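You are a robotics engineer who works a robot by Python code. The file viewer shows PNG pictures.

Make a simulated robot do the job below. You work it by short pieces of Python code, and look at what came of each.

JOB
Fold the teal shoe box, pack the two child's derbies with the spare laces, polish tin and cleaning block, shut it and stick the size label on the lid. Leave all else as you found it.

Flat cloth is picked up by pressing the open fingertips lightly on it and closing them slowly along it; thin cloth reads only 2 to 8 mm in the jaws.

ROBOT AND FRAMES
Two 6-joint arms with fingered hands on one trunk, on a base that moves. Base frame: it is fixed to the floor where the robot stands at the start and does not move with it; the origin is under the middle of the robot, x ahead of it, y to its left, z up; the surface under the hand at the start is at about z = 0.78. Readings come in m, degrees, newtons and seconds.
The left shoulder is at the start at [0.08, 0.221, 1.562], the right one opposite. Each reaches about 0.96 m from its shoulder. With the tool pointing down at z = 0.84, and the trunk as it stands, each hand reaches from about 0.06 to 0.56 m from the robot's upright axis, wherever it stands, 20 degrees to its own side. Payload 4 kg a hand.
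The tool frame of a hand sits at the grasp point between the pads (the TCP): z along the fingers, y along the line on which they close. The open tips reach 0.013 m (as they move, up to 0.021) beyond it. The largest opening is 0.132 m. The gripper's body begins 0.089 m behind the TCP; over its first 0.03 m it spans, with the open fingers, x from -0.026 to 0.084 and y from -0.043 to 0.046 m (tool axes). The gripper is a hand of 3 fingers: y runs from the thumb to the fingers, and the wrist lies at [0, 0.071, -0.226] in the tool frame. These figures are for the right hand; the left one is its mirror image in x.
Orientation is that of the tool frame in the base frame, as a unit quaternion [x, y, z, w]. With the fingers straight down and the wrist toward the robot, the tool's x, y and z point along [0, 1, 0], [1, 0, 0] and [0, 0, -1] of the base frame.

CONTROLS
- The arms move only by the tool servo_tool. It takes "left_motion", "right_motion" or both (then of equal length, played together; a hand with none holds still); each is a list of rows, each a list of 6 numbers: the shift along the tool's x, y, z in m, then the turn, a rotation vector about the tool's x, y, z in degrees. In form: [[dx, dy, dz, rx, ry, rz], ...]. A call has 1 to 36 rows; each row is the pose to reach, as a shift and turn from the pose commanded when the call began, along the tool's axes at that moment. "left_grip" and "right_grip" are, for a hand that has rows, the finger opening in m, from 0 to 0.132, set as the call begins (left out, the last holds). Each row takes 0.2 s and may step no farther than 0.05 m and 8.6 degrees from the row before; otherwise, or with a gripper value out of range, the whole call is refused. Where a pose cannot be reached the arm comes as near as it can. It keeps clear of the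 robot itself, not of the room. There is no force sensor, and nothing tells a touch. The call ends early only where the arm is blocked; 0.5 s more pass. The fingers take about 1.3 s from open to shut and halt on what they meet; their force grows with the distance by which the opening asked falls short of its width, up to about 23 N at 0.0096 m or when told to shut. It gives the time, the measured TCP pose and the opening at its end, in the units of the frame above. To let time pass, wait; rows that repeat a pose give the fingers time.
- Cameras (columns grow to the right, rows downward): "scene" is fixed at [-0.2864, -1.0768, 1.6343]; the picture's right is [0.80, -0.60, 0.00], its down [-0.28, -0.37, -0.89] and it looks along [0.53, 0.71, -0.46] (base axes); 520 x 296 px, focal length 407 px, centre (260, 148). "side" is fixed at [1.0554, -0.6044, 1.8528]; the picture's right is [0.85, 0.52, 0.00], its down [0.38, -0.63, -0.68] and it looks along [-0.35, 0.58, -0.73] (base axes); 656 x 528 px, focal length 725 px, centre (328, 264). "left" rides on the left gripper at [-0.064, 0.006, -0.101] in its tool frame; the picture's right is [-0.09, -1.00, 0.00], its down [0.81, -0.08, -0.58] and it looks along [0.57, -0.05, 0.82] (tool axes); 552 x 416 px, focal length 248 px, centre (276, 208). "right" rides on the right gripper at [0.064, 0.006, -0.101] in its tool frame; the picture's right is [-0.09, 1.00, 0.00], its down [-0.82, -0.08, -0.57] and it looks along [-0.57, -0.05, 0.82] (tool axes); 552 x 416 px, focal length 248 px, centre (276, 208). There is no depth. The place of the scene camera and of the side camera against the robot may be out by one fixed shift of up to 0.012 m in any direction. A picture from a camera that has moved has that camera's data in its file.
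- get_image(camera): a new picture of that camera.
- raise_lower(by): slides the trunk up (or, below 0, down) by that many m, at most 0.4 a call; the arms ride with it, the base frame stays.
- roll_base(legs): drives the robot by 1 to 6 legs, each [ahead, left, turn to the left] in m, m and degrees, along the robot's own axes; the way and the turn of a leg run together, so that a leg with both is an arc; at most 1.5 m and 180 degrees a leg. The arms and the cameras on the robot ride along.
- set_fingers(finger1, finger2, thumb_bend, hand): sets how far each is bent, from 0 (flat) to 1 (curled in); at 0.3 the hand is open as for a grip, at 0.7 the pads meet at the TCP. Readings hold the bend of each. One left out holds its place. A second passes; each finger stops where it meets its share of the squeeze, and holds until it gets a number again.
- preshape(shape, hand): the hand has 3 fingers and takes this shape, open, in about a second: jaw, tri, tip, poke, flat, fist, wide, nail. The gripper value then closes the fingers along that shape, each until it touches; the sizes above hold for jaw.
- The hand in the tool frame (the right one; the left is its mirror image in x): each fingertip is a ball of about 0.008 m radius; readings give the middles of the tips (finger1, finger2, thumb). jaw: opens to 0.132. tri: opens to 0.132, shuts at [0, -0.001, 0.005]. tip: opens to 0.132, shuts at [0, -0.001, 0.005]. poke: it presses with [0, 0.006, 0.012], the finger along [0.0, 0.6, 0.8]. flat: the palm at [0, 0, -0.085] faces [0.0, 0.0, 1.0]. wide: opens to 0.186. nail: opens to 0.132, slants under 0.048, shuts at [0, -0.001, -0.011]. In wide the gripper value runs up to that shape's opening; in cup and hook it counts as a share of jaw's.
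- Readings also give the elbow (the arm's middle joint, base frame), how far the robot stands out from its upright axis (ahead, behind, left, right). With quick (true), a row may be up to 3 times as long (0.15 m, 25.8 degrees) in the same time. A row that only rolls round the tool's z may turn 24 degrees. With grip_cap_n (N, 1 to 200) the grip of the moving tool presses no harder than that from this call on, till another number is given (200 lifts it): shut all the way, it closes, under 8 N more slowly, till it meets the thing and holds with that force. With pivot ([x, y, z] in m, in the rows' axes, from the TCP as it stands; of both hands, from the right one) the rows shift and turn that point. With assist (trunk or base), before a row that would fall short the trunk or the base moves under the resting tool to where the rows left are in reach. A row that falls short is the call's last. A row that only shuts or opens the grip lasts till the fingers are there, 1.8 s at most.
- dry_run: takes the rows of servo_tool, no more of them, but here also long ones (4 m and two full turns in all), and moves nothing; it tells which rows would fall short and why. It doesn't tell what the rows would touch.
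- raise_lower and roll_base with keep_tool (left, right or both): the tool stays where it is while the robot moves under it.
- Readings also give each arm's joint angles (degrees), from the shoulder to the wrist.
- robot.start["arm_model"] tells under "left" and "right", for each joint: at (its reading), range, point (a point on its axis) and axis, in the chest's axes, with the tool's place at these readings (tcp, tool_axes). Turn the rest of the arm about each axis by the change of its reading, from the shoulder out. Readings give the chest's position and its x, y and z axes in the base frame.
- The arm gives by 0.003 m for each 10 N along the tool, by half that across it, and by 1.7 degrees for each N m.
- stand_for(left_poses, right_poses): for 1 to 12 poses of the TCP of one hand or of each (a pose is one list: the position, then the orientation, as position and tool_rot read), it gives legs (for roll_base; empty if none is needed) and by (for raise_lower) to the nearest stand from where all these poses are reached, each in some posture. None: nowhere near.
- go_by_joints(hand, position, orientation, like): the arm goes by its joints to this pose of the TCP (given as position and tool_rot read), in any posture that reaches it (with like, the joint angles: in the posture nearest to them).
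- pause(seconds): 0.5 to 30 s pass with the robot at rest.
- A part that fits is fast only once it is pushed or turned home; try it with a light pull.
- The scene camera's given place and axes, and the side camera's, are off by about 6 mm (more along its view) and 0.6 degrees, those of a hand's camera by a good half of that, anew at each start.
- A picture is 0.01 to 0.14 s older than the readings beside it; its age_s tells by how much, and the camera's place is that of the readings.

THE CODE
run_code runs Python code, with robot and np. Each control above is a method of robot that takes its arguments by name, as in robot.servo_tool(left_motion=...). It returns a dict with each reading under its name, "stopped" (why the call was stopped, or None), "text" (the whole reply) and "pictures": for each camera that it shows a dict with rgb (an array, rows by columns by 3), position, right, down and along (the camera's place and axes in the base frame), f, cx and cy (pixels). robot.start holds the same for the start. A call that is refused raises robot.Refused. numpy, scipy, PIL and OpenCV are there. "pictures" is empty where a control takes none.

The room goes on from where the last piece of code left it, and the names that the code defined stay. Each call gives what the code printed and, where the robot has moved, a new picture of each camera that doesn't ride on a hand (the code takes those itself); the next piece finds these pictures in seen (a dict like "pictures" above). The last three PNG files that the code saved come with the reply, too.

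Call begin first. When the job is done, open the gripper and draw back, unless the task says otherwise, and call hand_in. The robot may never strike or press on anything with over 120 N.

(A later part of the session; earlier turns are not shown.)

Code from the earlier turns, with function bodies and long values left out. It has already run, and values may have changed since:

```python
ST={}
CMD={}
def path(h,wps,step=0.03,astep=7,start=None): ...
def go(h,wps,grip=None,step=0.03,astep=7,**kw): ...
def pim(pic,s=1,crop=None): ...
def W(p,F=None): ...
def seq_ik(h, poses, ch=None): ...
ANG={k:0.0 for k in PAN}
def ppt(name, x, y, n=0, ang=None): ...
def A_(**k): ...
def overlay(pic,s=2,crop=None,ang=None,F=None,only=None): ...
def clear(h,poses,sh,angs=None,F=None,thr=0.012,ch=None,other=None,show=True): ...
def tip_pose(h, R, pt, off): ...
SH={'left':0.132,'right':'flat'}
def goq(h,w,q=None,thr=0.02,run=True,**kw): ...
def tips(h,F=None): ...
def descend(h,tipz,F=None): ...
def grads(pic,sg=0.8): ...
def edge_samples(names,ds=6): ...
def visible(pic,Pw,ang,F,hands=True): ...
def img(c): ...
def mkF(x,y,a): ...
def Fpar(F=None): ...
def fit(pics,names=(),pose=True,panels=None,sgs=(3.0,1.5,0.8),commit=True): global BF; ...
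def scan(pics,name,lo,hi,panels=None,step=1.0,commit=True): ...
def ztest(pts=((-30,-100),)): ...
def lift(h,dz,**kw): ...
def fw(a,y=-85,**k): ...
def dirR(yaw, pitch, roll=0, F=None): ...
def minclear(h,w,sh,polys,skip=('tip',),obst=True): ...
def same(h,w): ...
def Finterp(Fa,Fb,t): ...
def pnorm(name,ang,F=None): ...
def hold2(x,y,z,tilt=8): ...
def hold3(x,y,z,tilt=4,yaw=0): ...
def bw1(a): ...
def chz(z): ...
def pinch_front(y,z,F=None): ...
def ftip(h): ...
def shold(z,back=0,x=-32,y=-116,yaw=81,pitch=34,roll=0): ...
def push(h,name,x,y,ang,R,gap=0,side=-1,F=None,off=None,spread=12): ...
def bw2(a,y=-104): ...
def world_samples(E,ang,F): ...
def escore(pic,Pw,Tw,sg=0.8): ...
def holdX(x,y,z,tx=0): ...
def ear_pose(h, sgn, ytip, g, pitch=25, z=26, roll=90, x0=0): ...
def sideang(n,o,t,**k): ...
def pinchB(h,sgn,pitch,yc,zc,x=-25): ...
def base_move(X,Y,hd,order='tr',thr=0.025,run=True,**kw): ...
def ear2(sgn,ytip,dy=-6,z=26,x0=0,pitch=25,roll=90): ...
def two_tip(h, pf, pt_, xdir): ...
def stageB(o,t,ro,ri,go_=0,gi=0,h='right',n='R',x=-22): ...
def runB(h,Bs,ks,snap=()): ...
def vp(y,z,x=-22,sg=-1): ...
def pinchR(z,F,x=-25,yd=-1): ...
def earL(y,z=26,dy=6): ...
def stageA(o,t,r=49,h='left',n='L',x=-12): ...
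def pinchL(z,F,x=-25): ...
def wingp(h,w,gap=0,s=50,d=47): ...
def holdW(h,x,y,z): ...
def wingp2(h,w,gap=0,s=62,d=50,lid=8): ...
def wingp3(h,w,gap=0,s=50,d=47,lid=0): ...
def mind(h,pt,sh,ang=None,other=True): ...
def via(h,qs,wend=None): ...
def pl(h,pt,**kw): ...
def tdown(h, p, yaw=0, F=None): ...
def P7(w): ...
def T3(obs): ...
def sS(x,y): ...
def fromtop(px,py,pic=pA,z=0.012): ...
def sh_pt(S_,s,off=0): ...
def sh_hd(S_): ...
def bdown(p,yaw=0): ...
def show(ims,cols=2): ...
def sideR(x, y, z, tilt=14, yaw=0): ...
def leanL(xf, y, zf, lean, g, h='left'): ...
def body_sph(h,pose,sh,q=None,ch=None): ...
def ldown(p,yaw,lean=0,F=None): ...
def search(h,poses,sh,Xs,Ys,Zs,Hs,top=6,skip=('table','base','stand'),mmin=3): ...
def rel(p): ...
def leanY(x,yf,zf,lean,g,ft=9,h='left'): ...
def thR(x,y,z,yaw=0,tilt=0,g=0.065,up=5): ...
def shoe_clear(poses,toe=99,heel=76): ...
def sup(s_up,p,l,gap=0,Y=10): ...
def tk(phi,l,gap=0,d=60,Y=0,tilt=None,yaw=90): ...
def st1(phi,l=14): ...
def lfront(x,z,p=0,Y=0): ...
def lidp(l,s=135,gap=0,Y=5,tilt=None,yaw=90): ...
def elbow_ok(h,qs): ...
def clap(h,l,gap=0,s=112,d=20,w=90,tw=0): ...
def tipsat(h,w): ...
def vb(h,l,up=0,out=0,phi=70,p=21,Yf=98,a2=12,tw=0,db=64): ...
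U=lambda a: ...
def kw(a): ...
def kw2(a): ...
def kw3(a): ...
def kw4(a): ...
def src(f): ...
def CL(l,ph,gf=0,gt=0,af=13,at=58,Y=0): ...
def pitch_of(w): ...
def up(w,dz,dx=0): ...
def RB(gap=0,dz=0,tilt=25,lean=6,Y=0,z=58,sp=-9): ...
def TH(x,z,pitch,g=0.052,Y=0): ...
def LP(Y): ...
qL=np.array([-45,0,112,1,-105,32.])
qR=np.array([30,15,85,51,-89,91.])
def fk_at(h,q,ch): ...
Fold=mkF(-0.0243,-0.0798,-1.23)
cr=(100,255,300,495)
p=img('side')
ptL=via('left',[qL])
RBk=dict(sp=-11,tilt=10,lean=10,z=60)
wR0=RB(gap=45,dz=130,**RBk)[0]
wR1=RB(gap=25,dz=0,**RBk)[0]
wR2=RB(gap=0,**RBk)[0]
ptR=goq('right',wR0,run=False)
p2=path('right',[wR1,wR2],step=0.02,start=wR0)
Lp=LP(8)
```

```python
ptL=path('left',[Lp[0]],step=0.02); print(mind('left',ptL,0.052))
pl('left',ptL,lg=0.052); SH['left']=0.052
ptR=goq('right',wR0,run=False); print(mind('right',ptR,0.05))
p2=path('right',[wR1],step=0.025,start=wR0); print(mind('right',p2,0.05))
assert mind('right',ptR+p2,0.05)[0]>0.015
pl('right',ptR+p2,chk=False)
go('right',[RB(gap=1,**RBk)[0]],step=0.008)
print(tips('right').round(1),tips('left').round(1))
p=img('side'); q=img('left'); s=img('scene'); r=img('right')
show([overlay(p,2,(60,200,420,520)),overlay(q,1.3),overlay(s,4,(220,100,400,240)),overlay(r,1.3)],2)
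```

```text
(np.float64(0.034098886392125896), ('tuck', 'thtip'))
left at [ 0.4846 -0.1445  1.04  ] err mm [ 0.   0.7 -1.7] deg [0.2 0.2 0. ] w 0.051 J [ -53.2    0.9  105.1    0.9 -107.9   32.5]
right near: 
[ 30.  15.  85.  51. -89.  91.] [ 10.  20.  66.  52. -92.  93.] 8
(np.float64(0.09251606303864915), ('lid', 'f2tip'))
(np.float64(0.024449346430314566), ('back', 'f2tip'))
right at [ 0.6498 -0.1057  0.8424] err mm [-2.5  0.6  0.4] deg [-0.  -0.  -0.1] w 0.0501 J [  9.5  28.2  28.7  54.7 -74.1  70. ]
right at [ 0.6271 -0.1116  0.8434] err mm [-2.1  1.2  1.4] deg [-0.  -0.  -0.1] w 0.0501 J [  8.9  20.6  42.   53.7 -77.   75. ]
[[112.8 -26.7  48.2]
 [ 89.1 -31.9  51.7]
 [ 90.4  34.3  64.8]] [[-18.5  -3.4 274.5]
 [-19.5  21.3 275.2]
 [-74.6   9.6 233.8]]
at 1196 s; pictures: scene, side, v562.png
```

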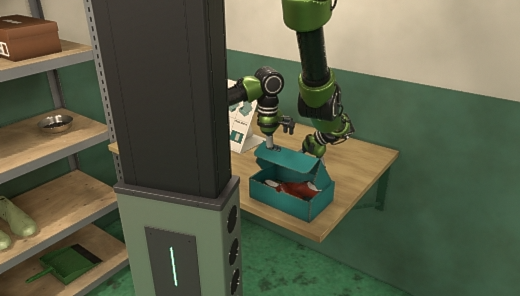

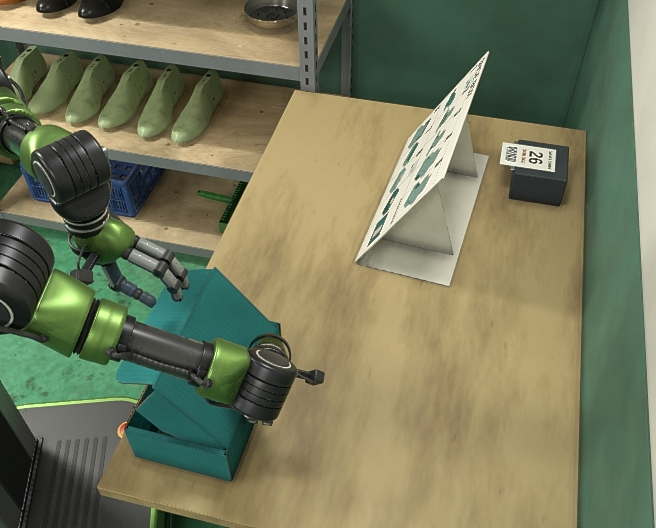

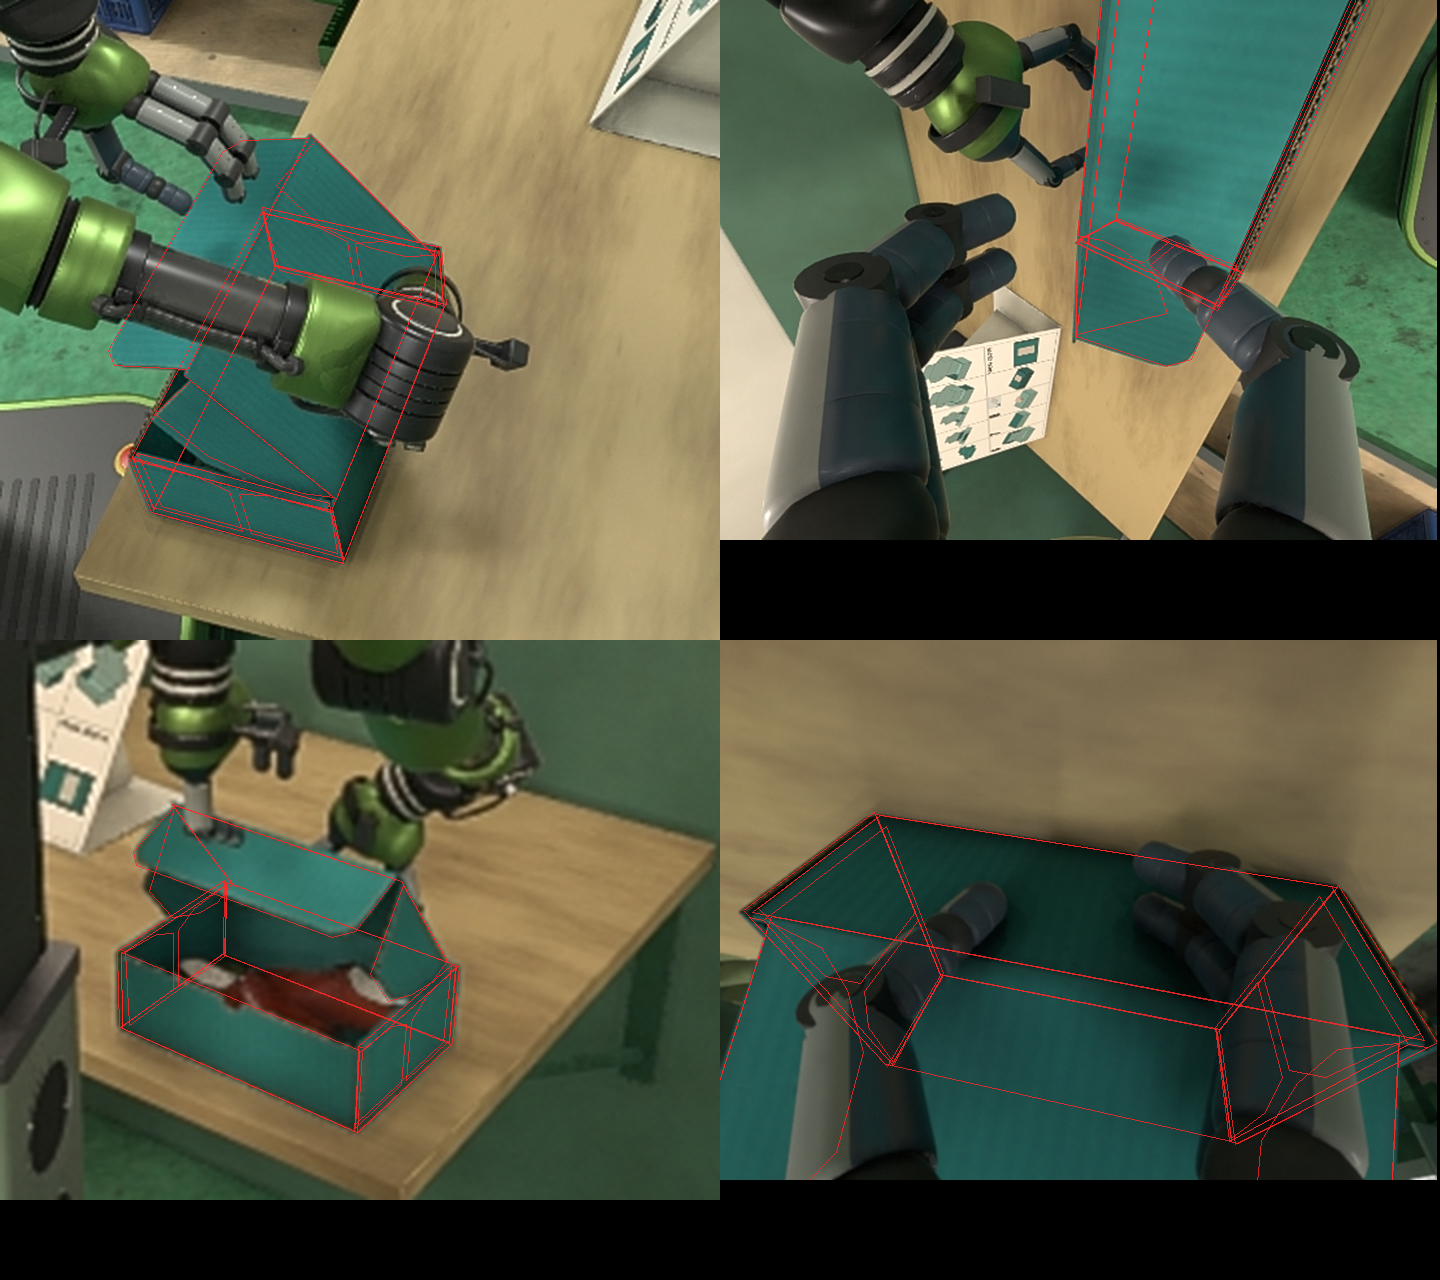

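```python
def look(names=('lid','tuck'),pose=True):
    p=img('side'); q=img('left'); s=img('scene')
    fit([p],names,pose=pose)
    A=ANG; print('tuck tip',(ppt('tuck',399,0,0)*1000).round(1),'tips',tips('left').round(0).tolist(),'w',ST['left_width'])
    show([overlay(p,3,(80,230,320,500)),overlay(q,1.4),pim(p,3,(80,230,320,500)),overlay(s,4.2,(220,100,400,240))],2)
    return p,q,s
go('left',[TH(-72,198,52,Y=8),TH(-79,160,50,Y=8)],step=0.008)
ANG.update(lid=50,tuck=82)
_=look()
```

```text
left at [ 0.481  -0.147   0.9674] err mm [ 2.1 -0.2 -0.2] deg [-0.1  0.4  0. ] w 0.0522 J [-54.2  -1.6  95.3   0.2 -93.9  33.4]
pose [-26.7795 -80.4972  -0.4457] {'lid': np.float64(45.9), 'tuck': np.float64(92.0)}
tuck tip [-84.5   0.  137.3] tips [[-21.0, -4.0, 203.0], [-22.0, 21.0, 203.0], [-76.0, 9.0, 161.0]] w 0.0522
at 1199 s; pictures: scene, side, v563.png
```

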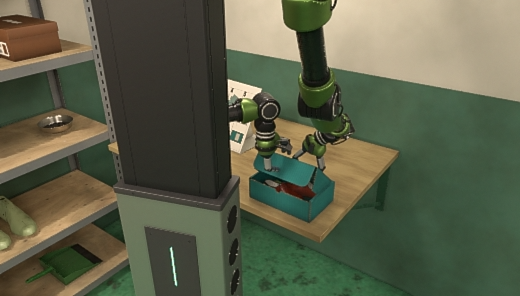

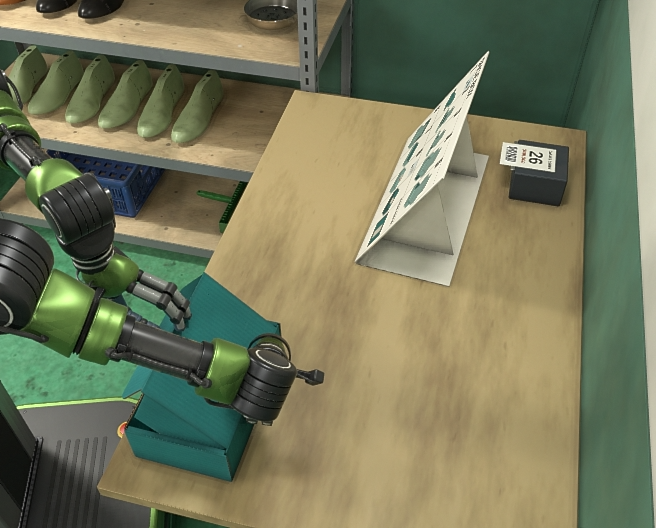

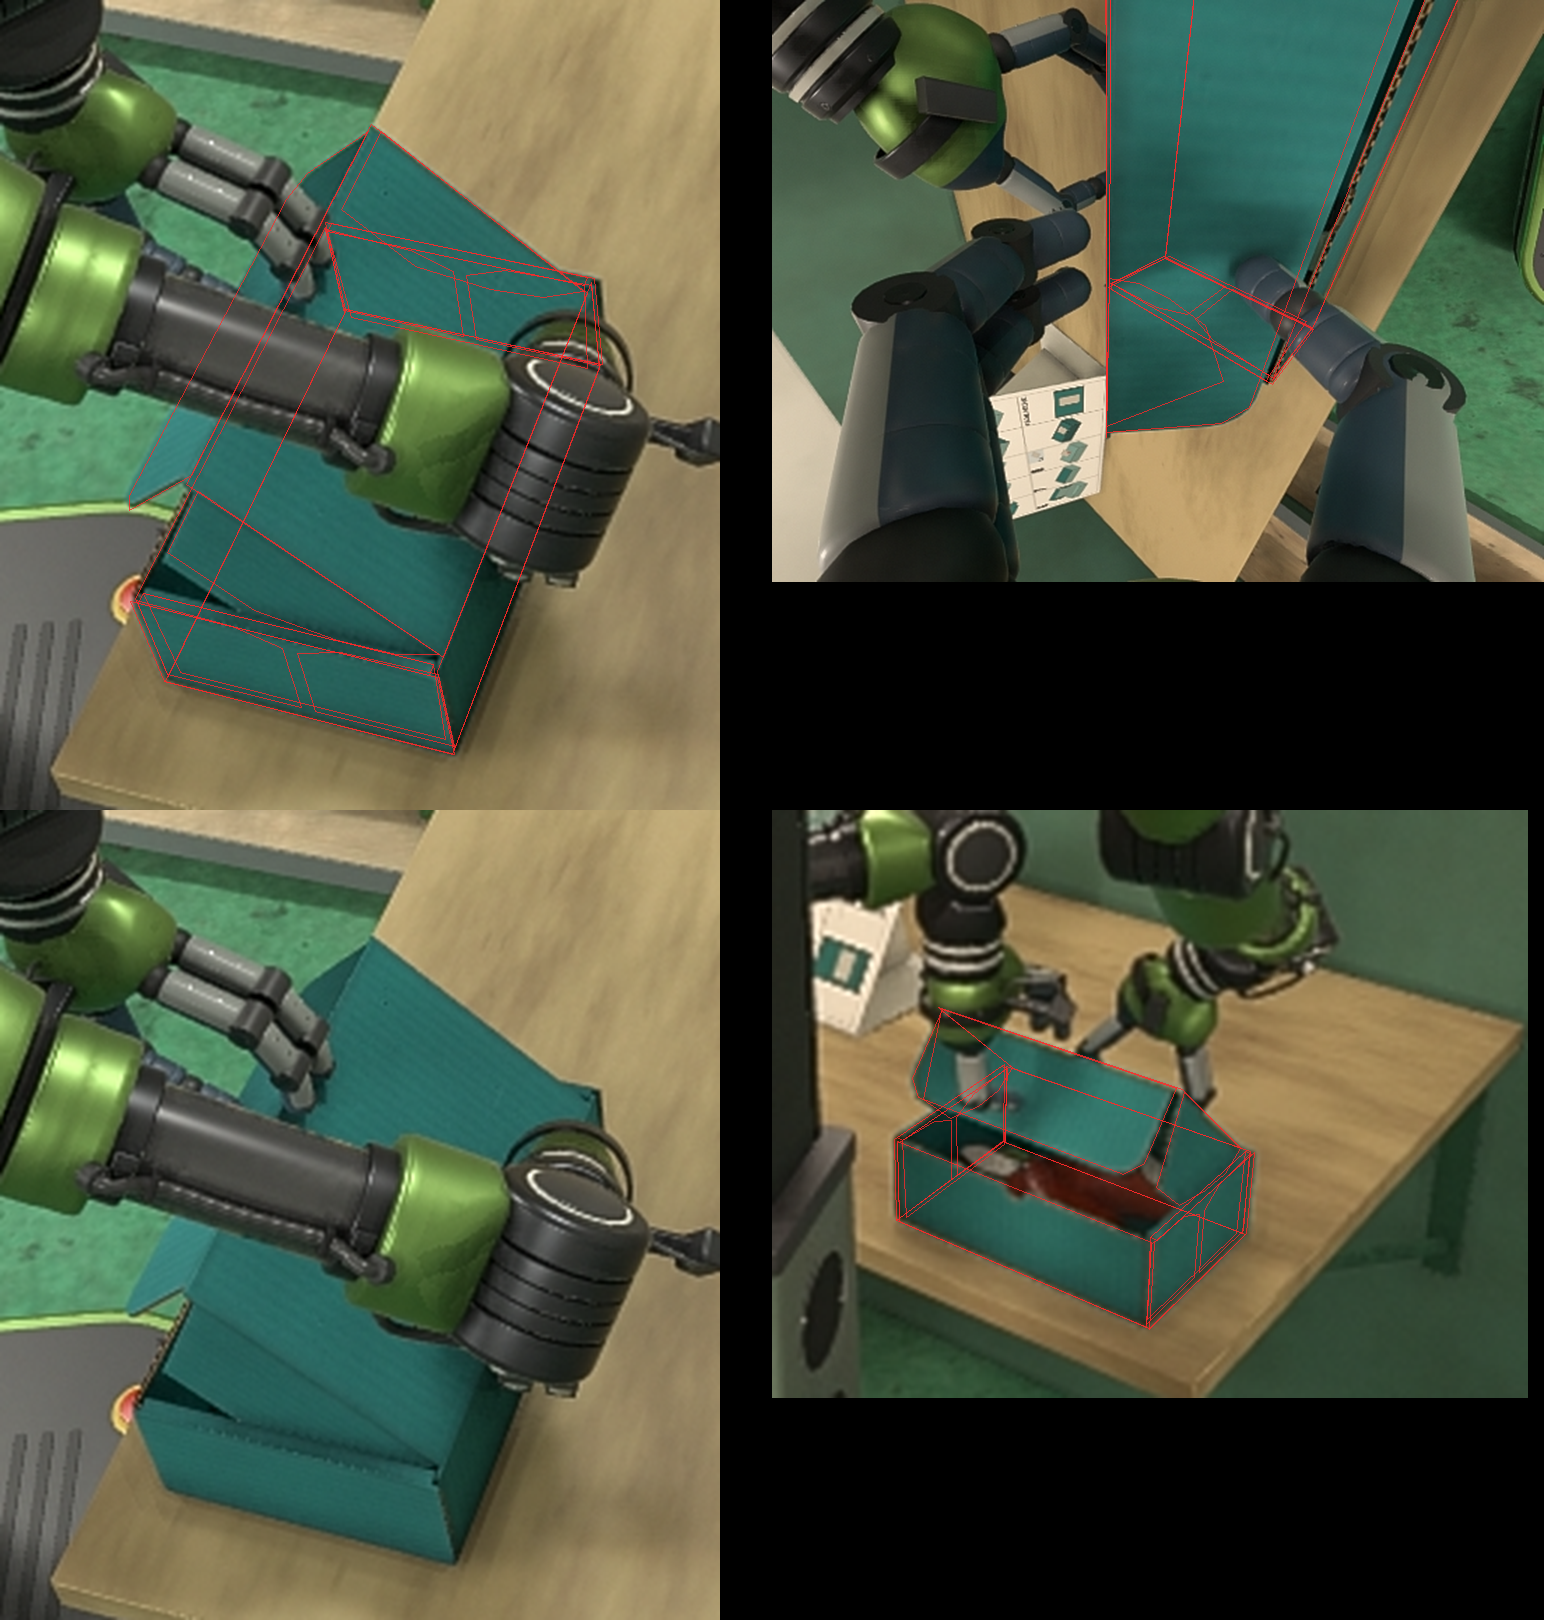

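```python
BF=Fold
def CLgo(seq,Y=8,step=0.006,**k):
    for l,ph in seq:
        w,g=CL(l,ph,Y=Y,**k); go('left',[w],step=step,astep=3,quiet=True)
    print('want g',g)
CLgo([(52,98),(57,105)])
ANG.update(lid=57,tuck=104)
_=look(pose=False)
```

```text
want g 0.050883696495459194
pose [-24.3  -79.8   -1.23] {'lid': np.float64(57.4), 'tuck': np.float64(107.9)}
tuck tip [-72.4   0.   95.2] tips [[-35.0, -4.0, 171.0], [-36.0, 21.0, 171.0], [-80.0, 8.0, 118.0]] w 0.0512
at 1202 s; pictures: scene, side, v564.png
```

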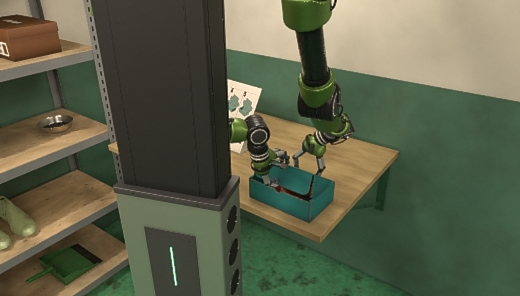

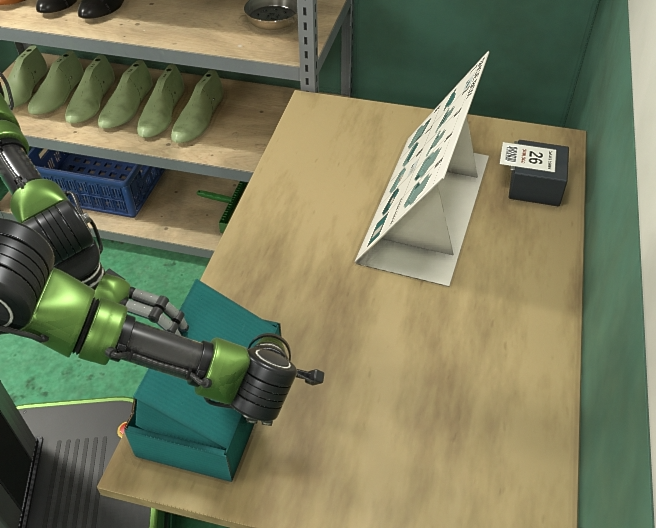

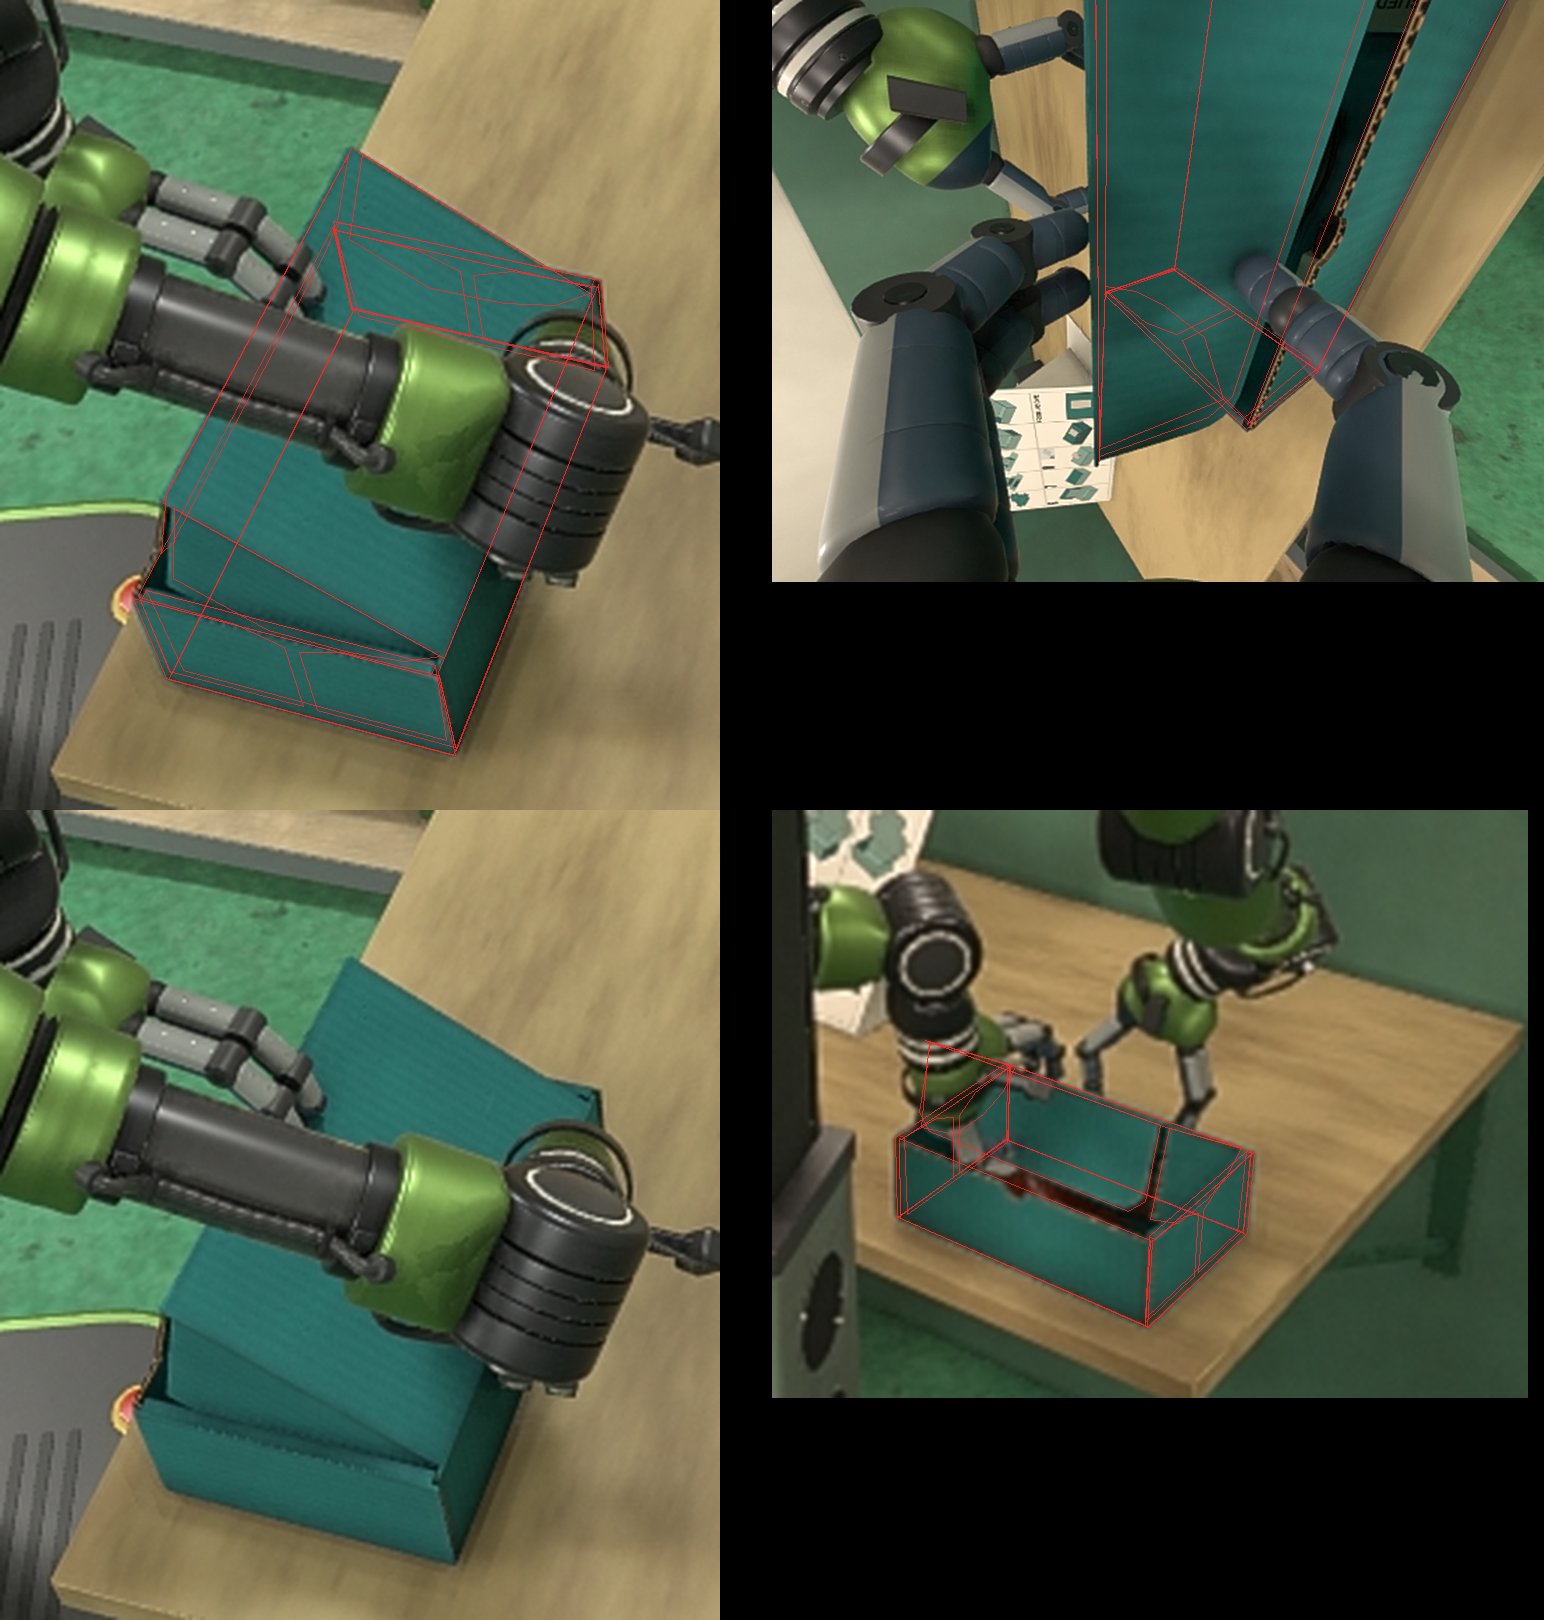

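```python
CLgo([(61,105.5),(65.5,104.5)],step=0.004)
ANG.update(lid=65.5,tuck=105)
_=look(names=('lid',),pose=False)
```

```text
want g 0.050988503442294164
pose [-24.3  -79.8   -1.23] {'lid': np.float64(64.8)}
tuck tip [-76.4   0.   75.9] tips [[-47.0, -4.0, 152.0], [-48.0, 21.0, 152.0], [-84.0, 9.0, 94.0]] w 0.0519
at 1204 s; pictures: scene, side, v565.png
```

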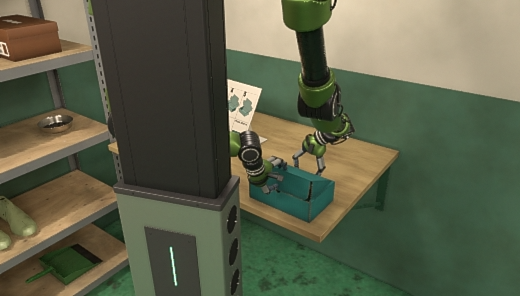

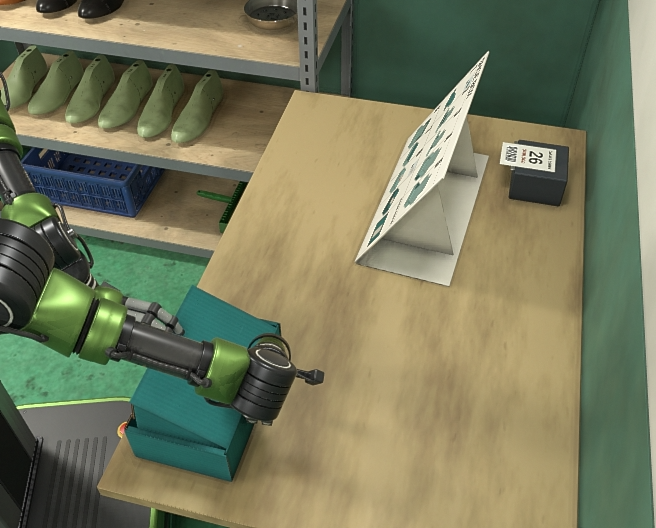

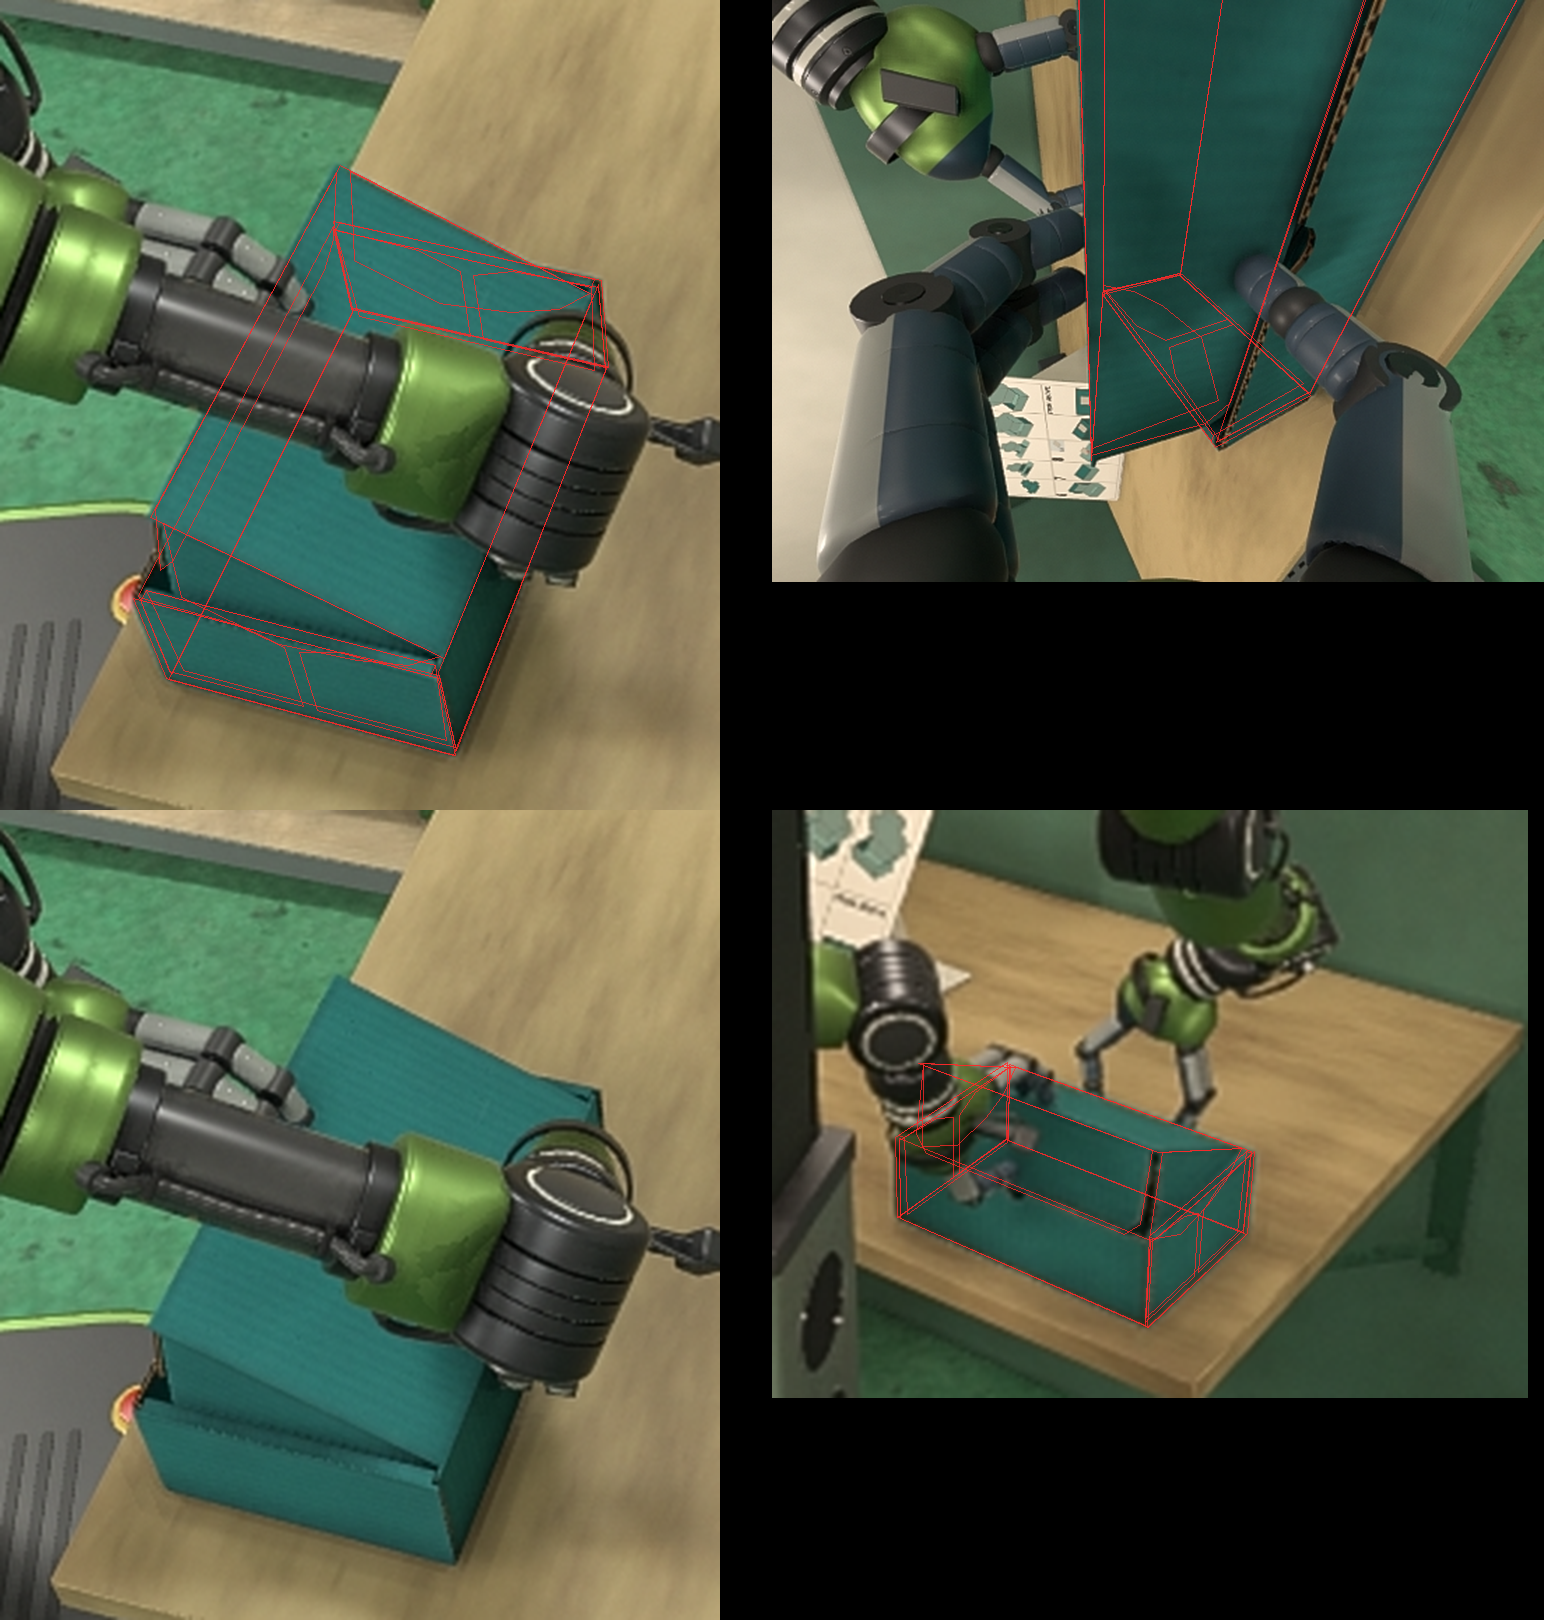

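```python
def FP(l,pitch,gap=0,af=13,Y=8):
    R=dirR(0,pitch); pf=W(ppt('lid',322.5-af,Y,-(9+gap),A_(lid=l)),BF)
    return tip_pose('left',R,pf,np.array([0,0.0344,0.005]))
print(ftip('left'))
pt=path('left',[FP(66.5,34),FP(67.5,42),FP(70,47),FP(76,50)],step=0.004,astep=2.5)
print(len(pt),seq_ik('left',pt)[0],mind('left',[pt[-1]],0.052,ang=A_(lid=76,tuck=98)))
pl('left',pt)
ANG.update(lid=76,tuck=98)
_=look(names=('lid',),pose=False)
```

```text
[0.0003 0.034  0.0057]
13 34.55930316509078 (np.float64(-0.0010688422285275367), ('lid', 'f1tip'))
left at [ 0.4479 -0.1555  0.8906] err mm [ 0.1  0.3 -0.7] deg [ 0.1  0.2 -0.1] w 0.0515 J [-57.3  -3.9  84.8  -0.1 -81.   36.3]
pose [-24.3  -79.8   -1.23] {'lid': np.float64(75.5)}
tuck tip [-81.6   0.   47.2] tips [[-58.0, -4.0, 126.0], [-59.0, 21.0, 126.0], [-112.0, 8.0, 83.0]] w 0.0515
at 1207 s; pictures: scene, side, v566.png
```

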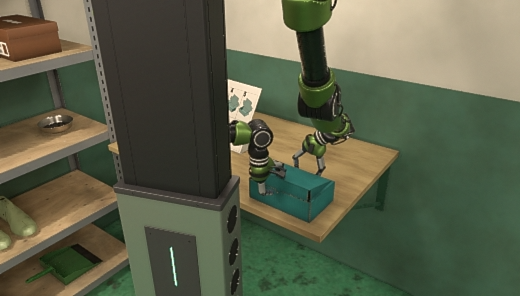

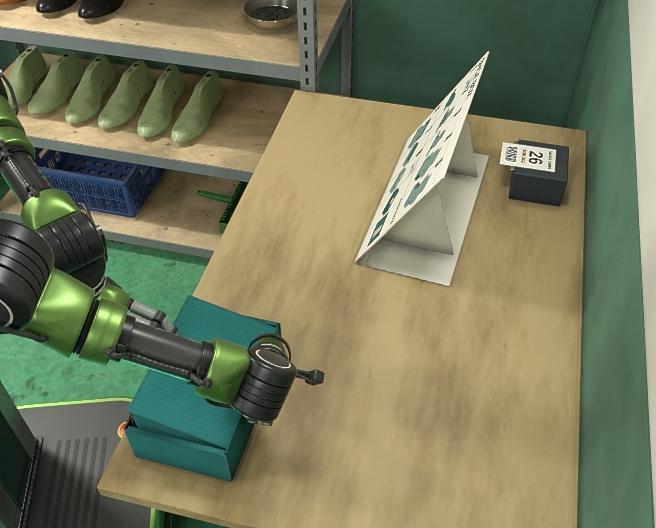

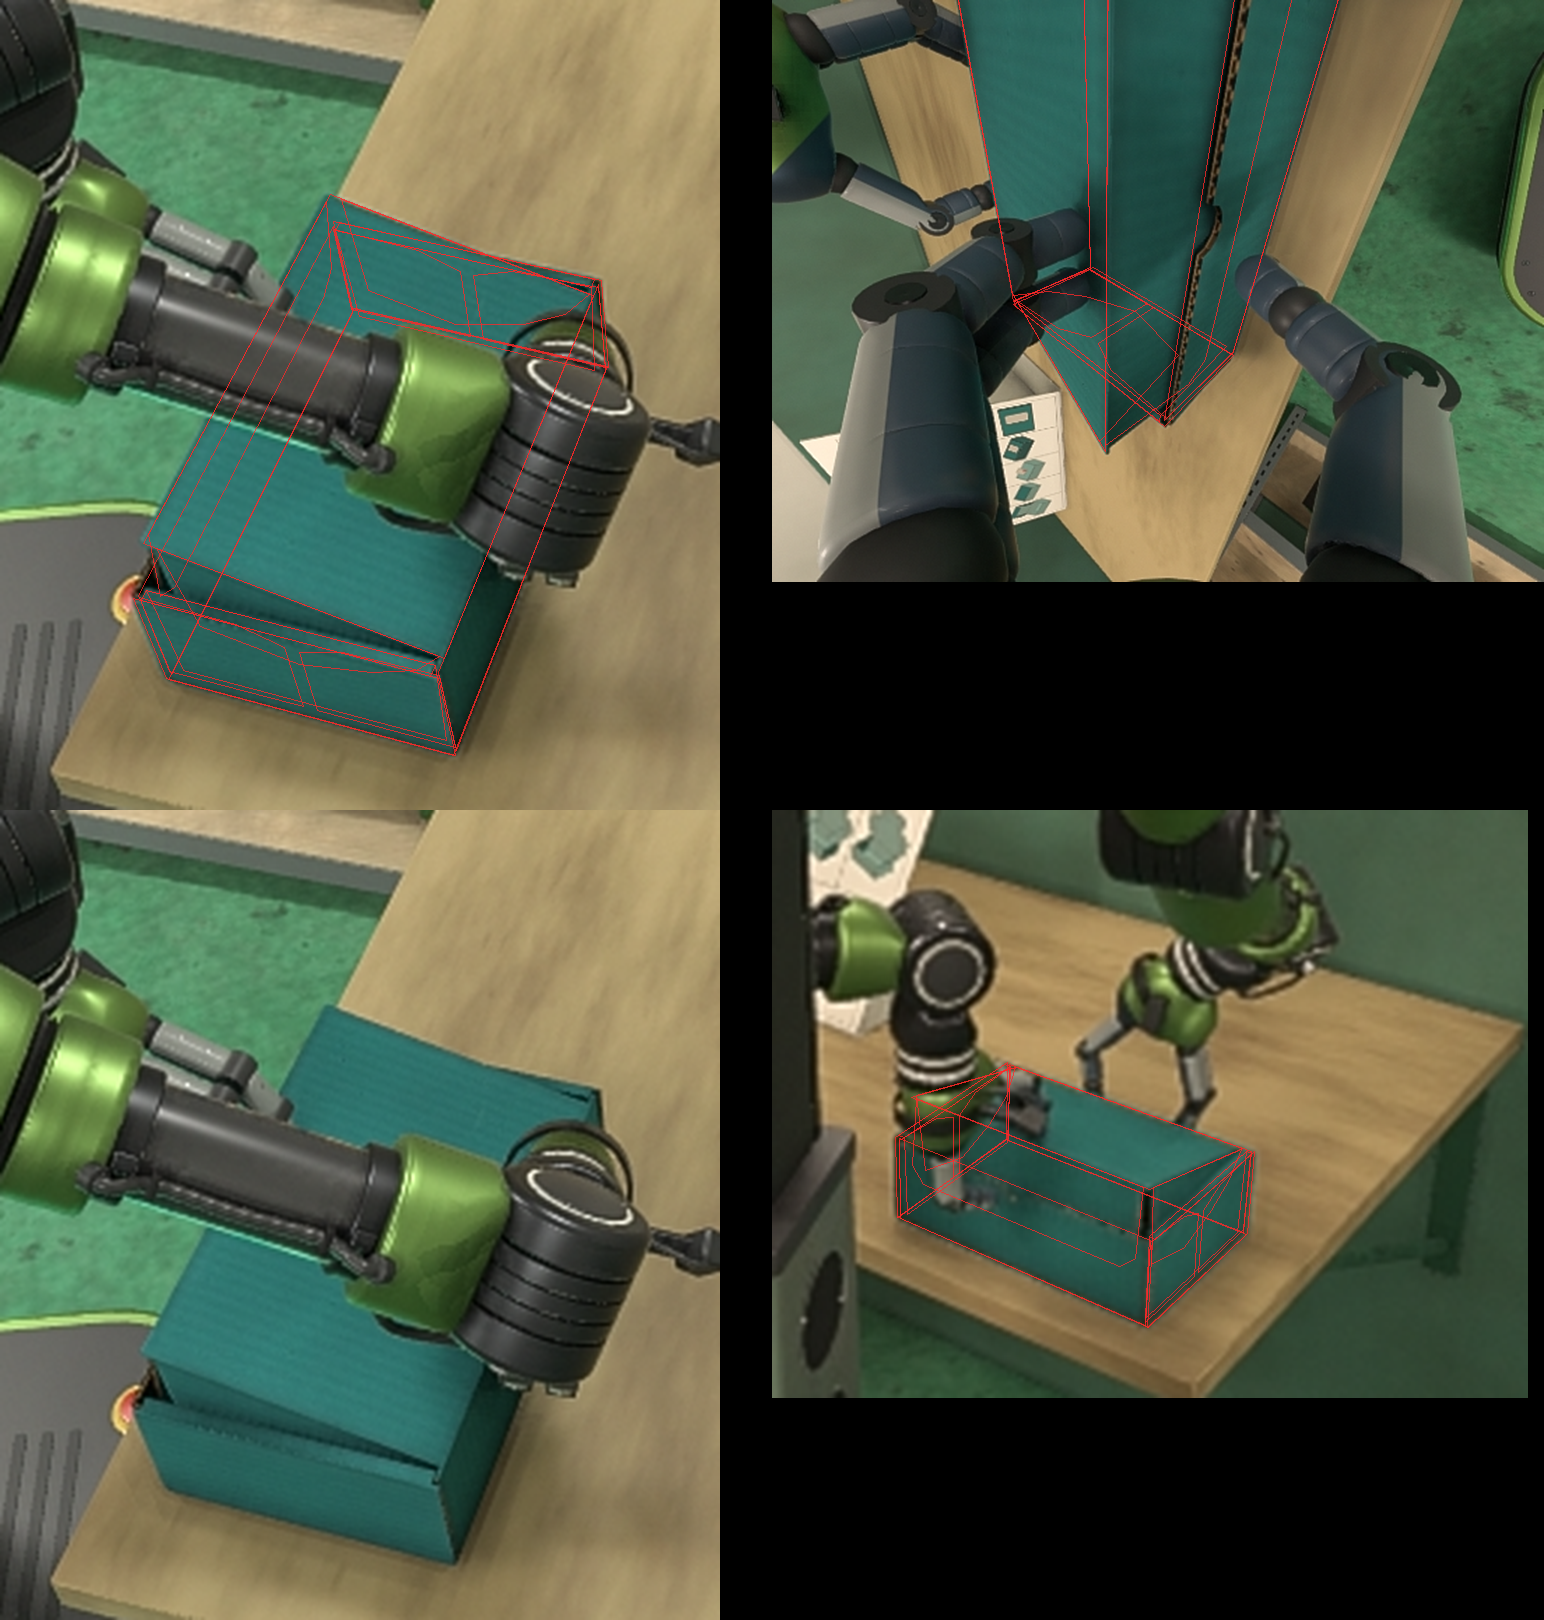

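```python
go('left',[FP(80,52),FP(85,55)],step=0.004,astep=2.5)
ANG.update(lid=85,tuck=94)
_=look(names=('lid',),pose=False)
```

```text
left at [ 0.4402 -0.1576  0.8719] err mm [-1.2  0.   0.3] deg [ 0.  -0.1 -0.1] w 0.052 J [-56.2  -1.9  80.5   2.9 -82.7  34.6]
pose [-24.3  -79.8   -1.23] {'lid': np.float64(83.8)}
tuck tip [-80.    0.   24.1] tips [[-64.0, -4.0, 105.0], [-65.0, 21.0, 105.0], [-122.0, 8.0, 66.0]] w 0.052
at 1209 s; pictures: scene, side, v567.png
```

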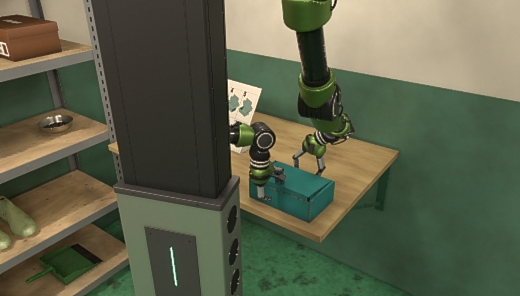

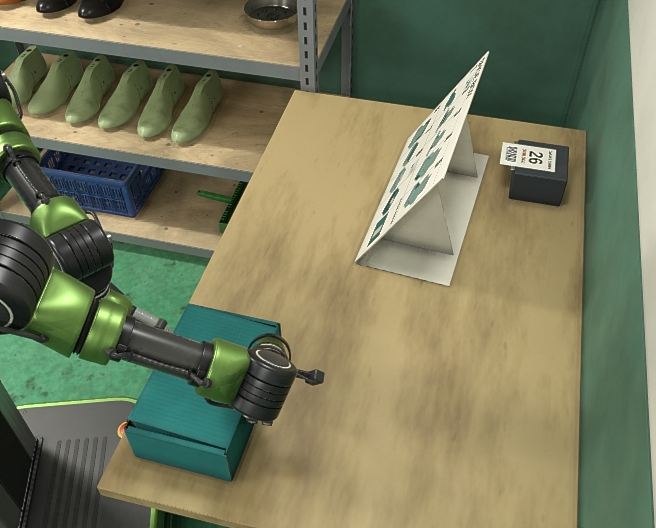

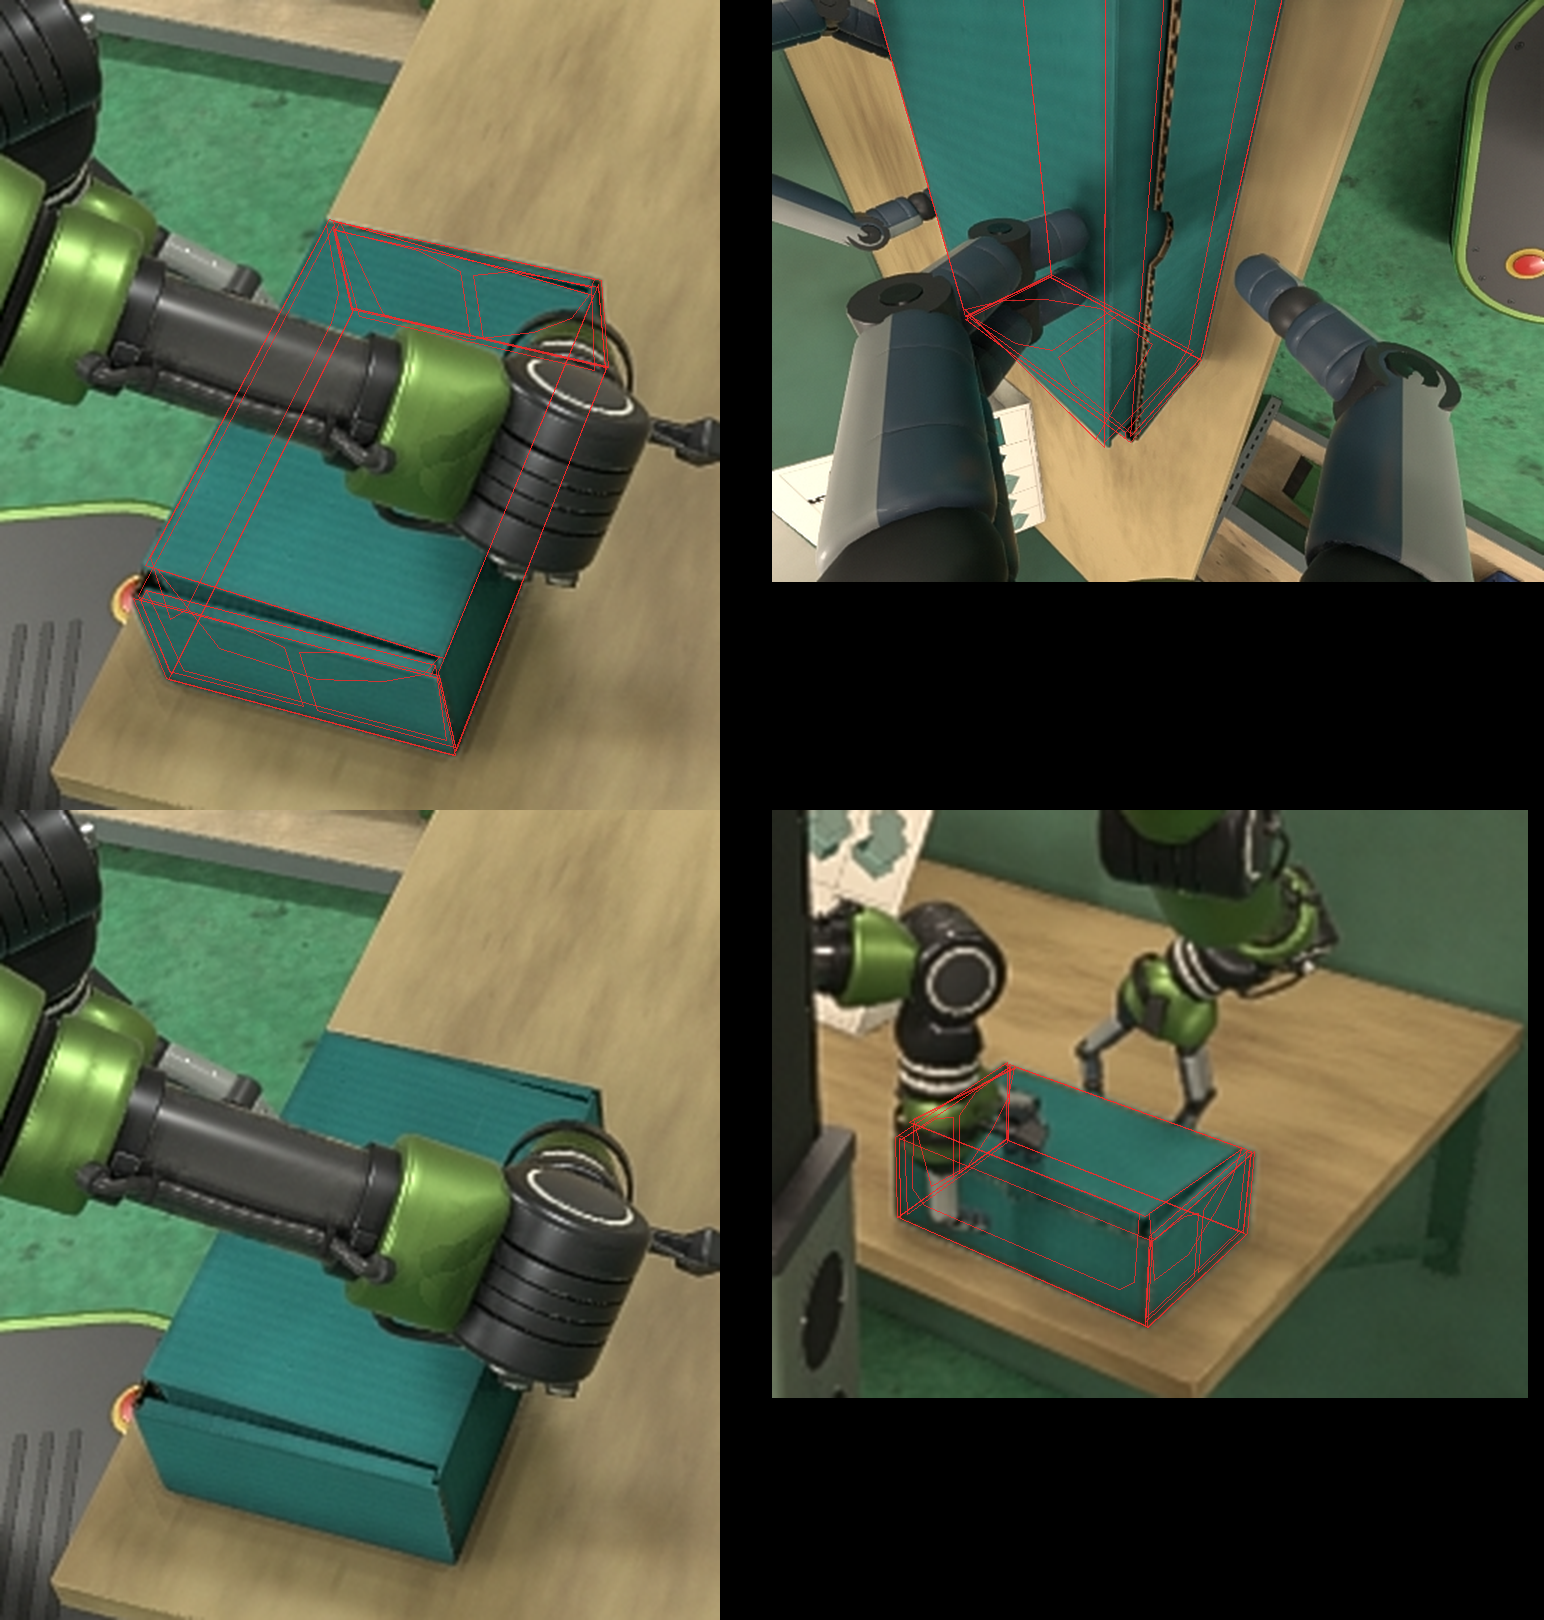

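```python
go('left',[FP(88,58),FP(90.5,60)],step=0.003,astep=2.5)
ANG.update(lid=90,tuck=91)
_=look(names=('lid',),pose=False); print(ST['left_fingertips'])
```

```text
left at [ 0.4385 -0.1568  0.8609] err mm [-0.3  1.5  0.5] deg [-0.3  0.  -0.4] w 0.0519 J [-54.4   0.6  76.9   5.6 -85.8  32.5]
pose [-24.3  -79.8   -1.23] {'lid': np.float64(89.4)}
tuck tip [-77.4   0.    8.6] tips [[-64.0, -3.0, 91.0], [-65.0, 22.0, 91.0], [-125.0, 10.0, 58.0]] w 0.0519
[[-0.0124, 0.0344, 0.0061], [0.0129, 0.0336, 0.0053], [0.0, -0.0349, 0.0041]]
at 1211 s; pictures: scene, side, v568.png
```

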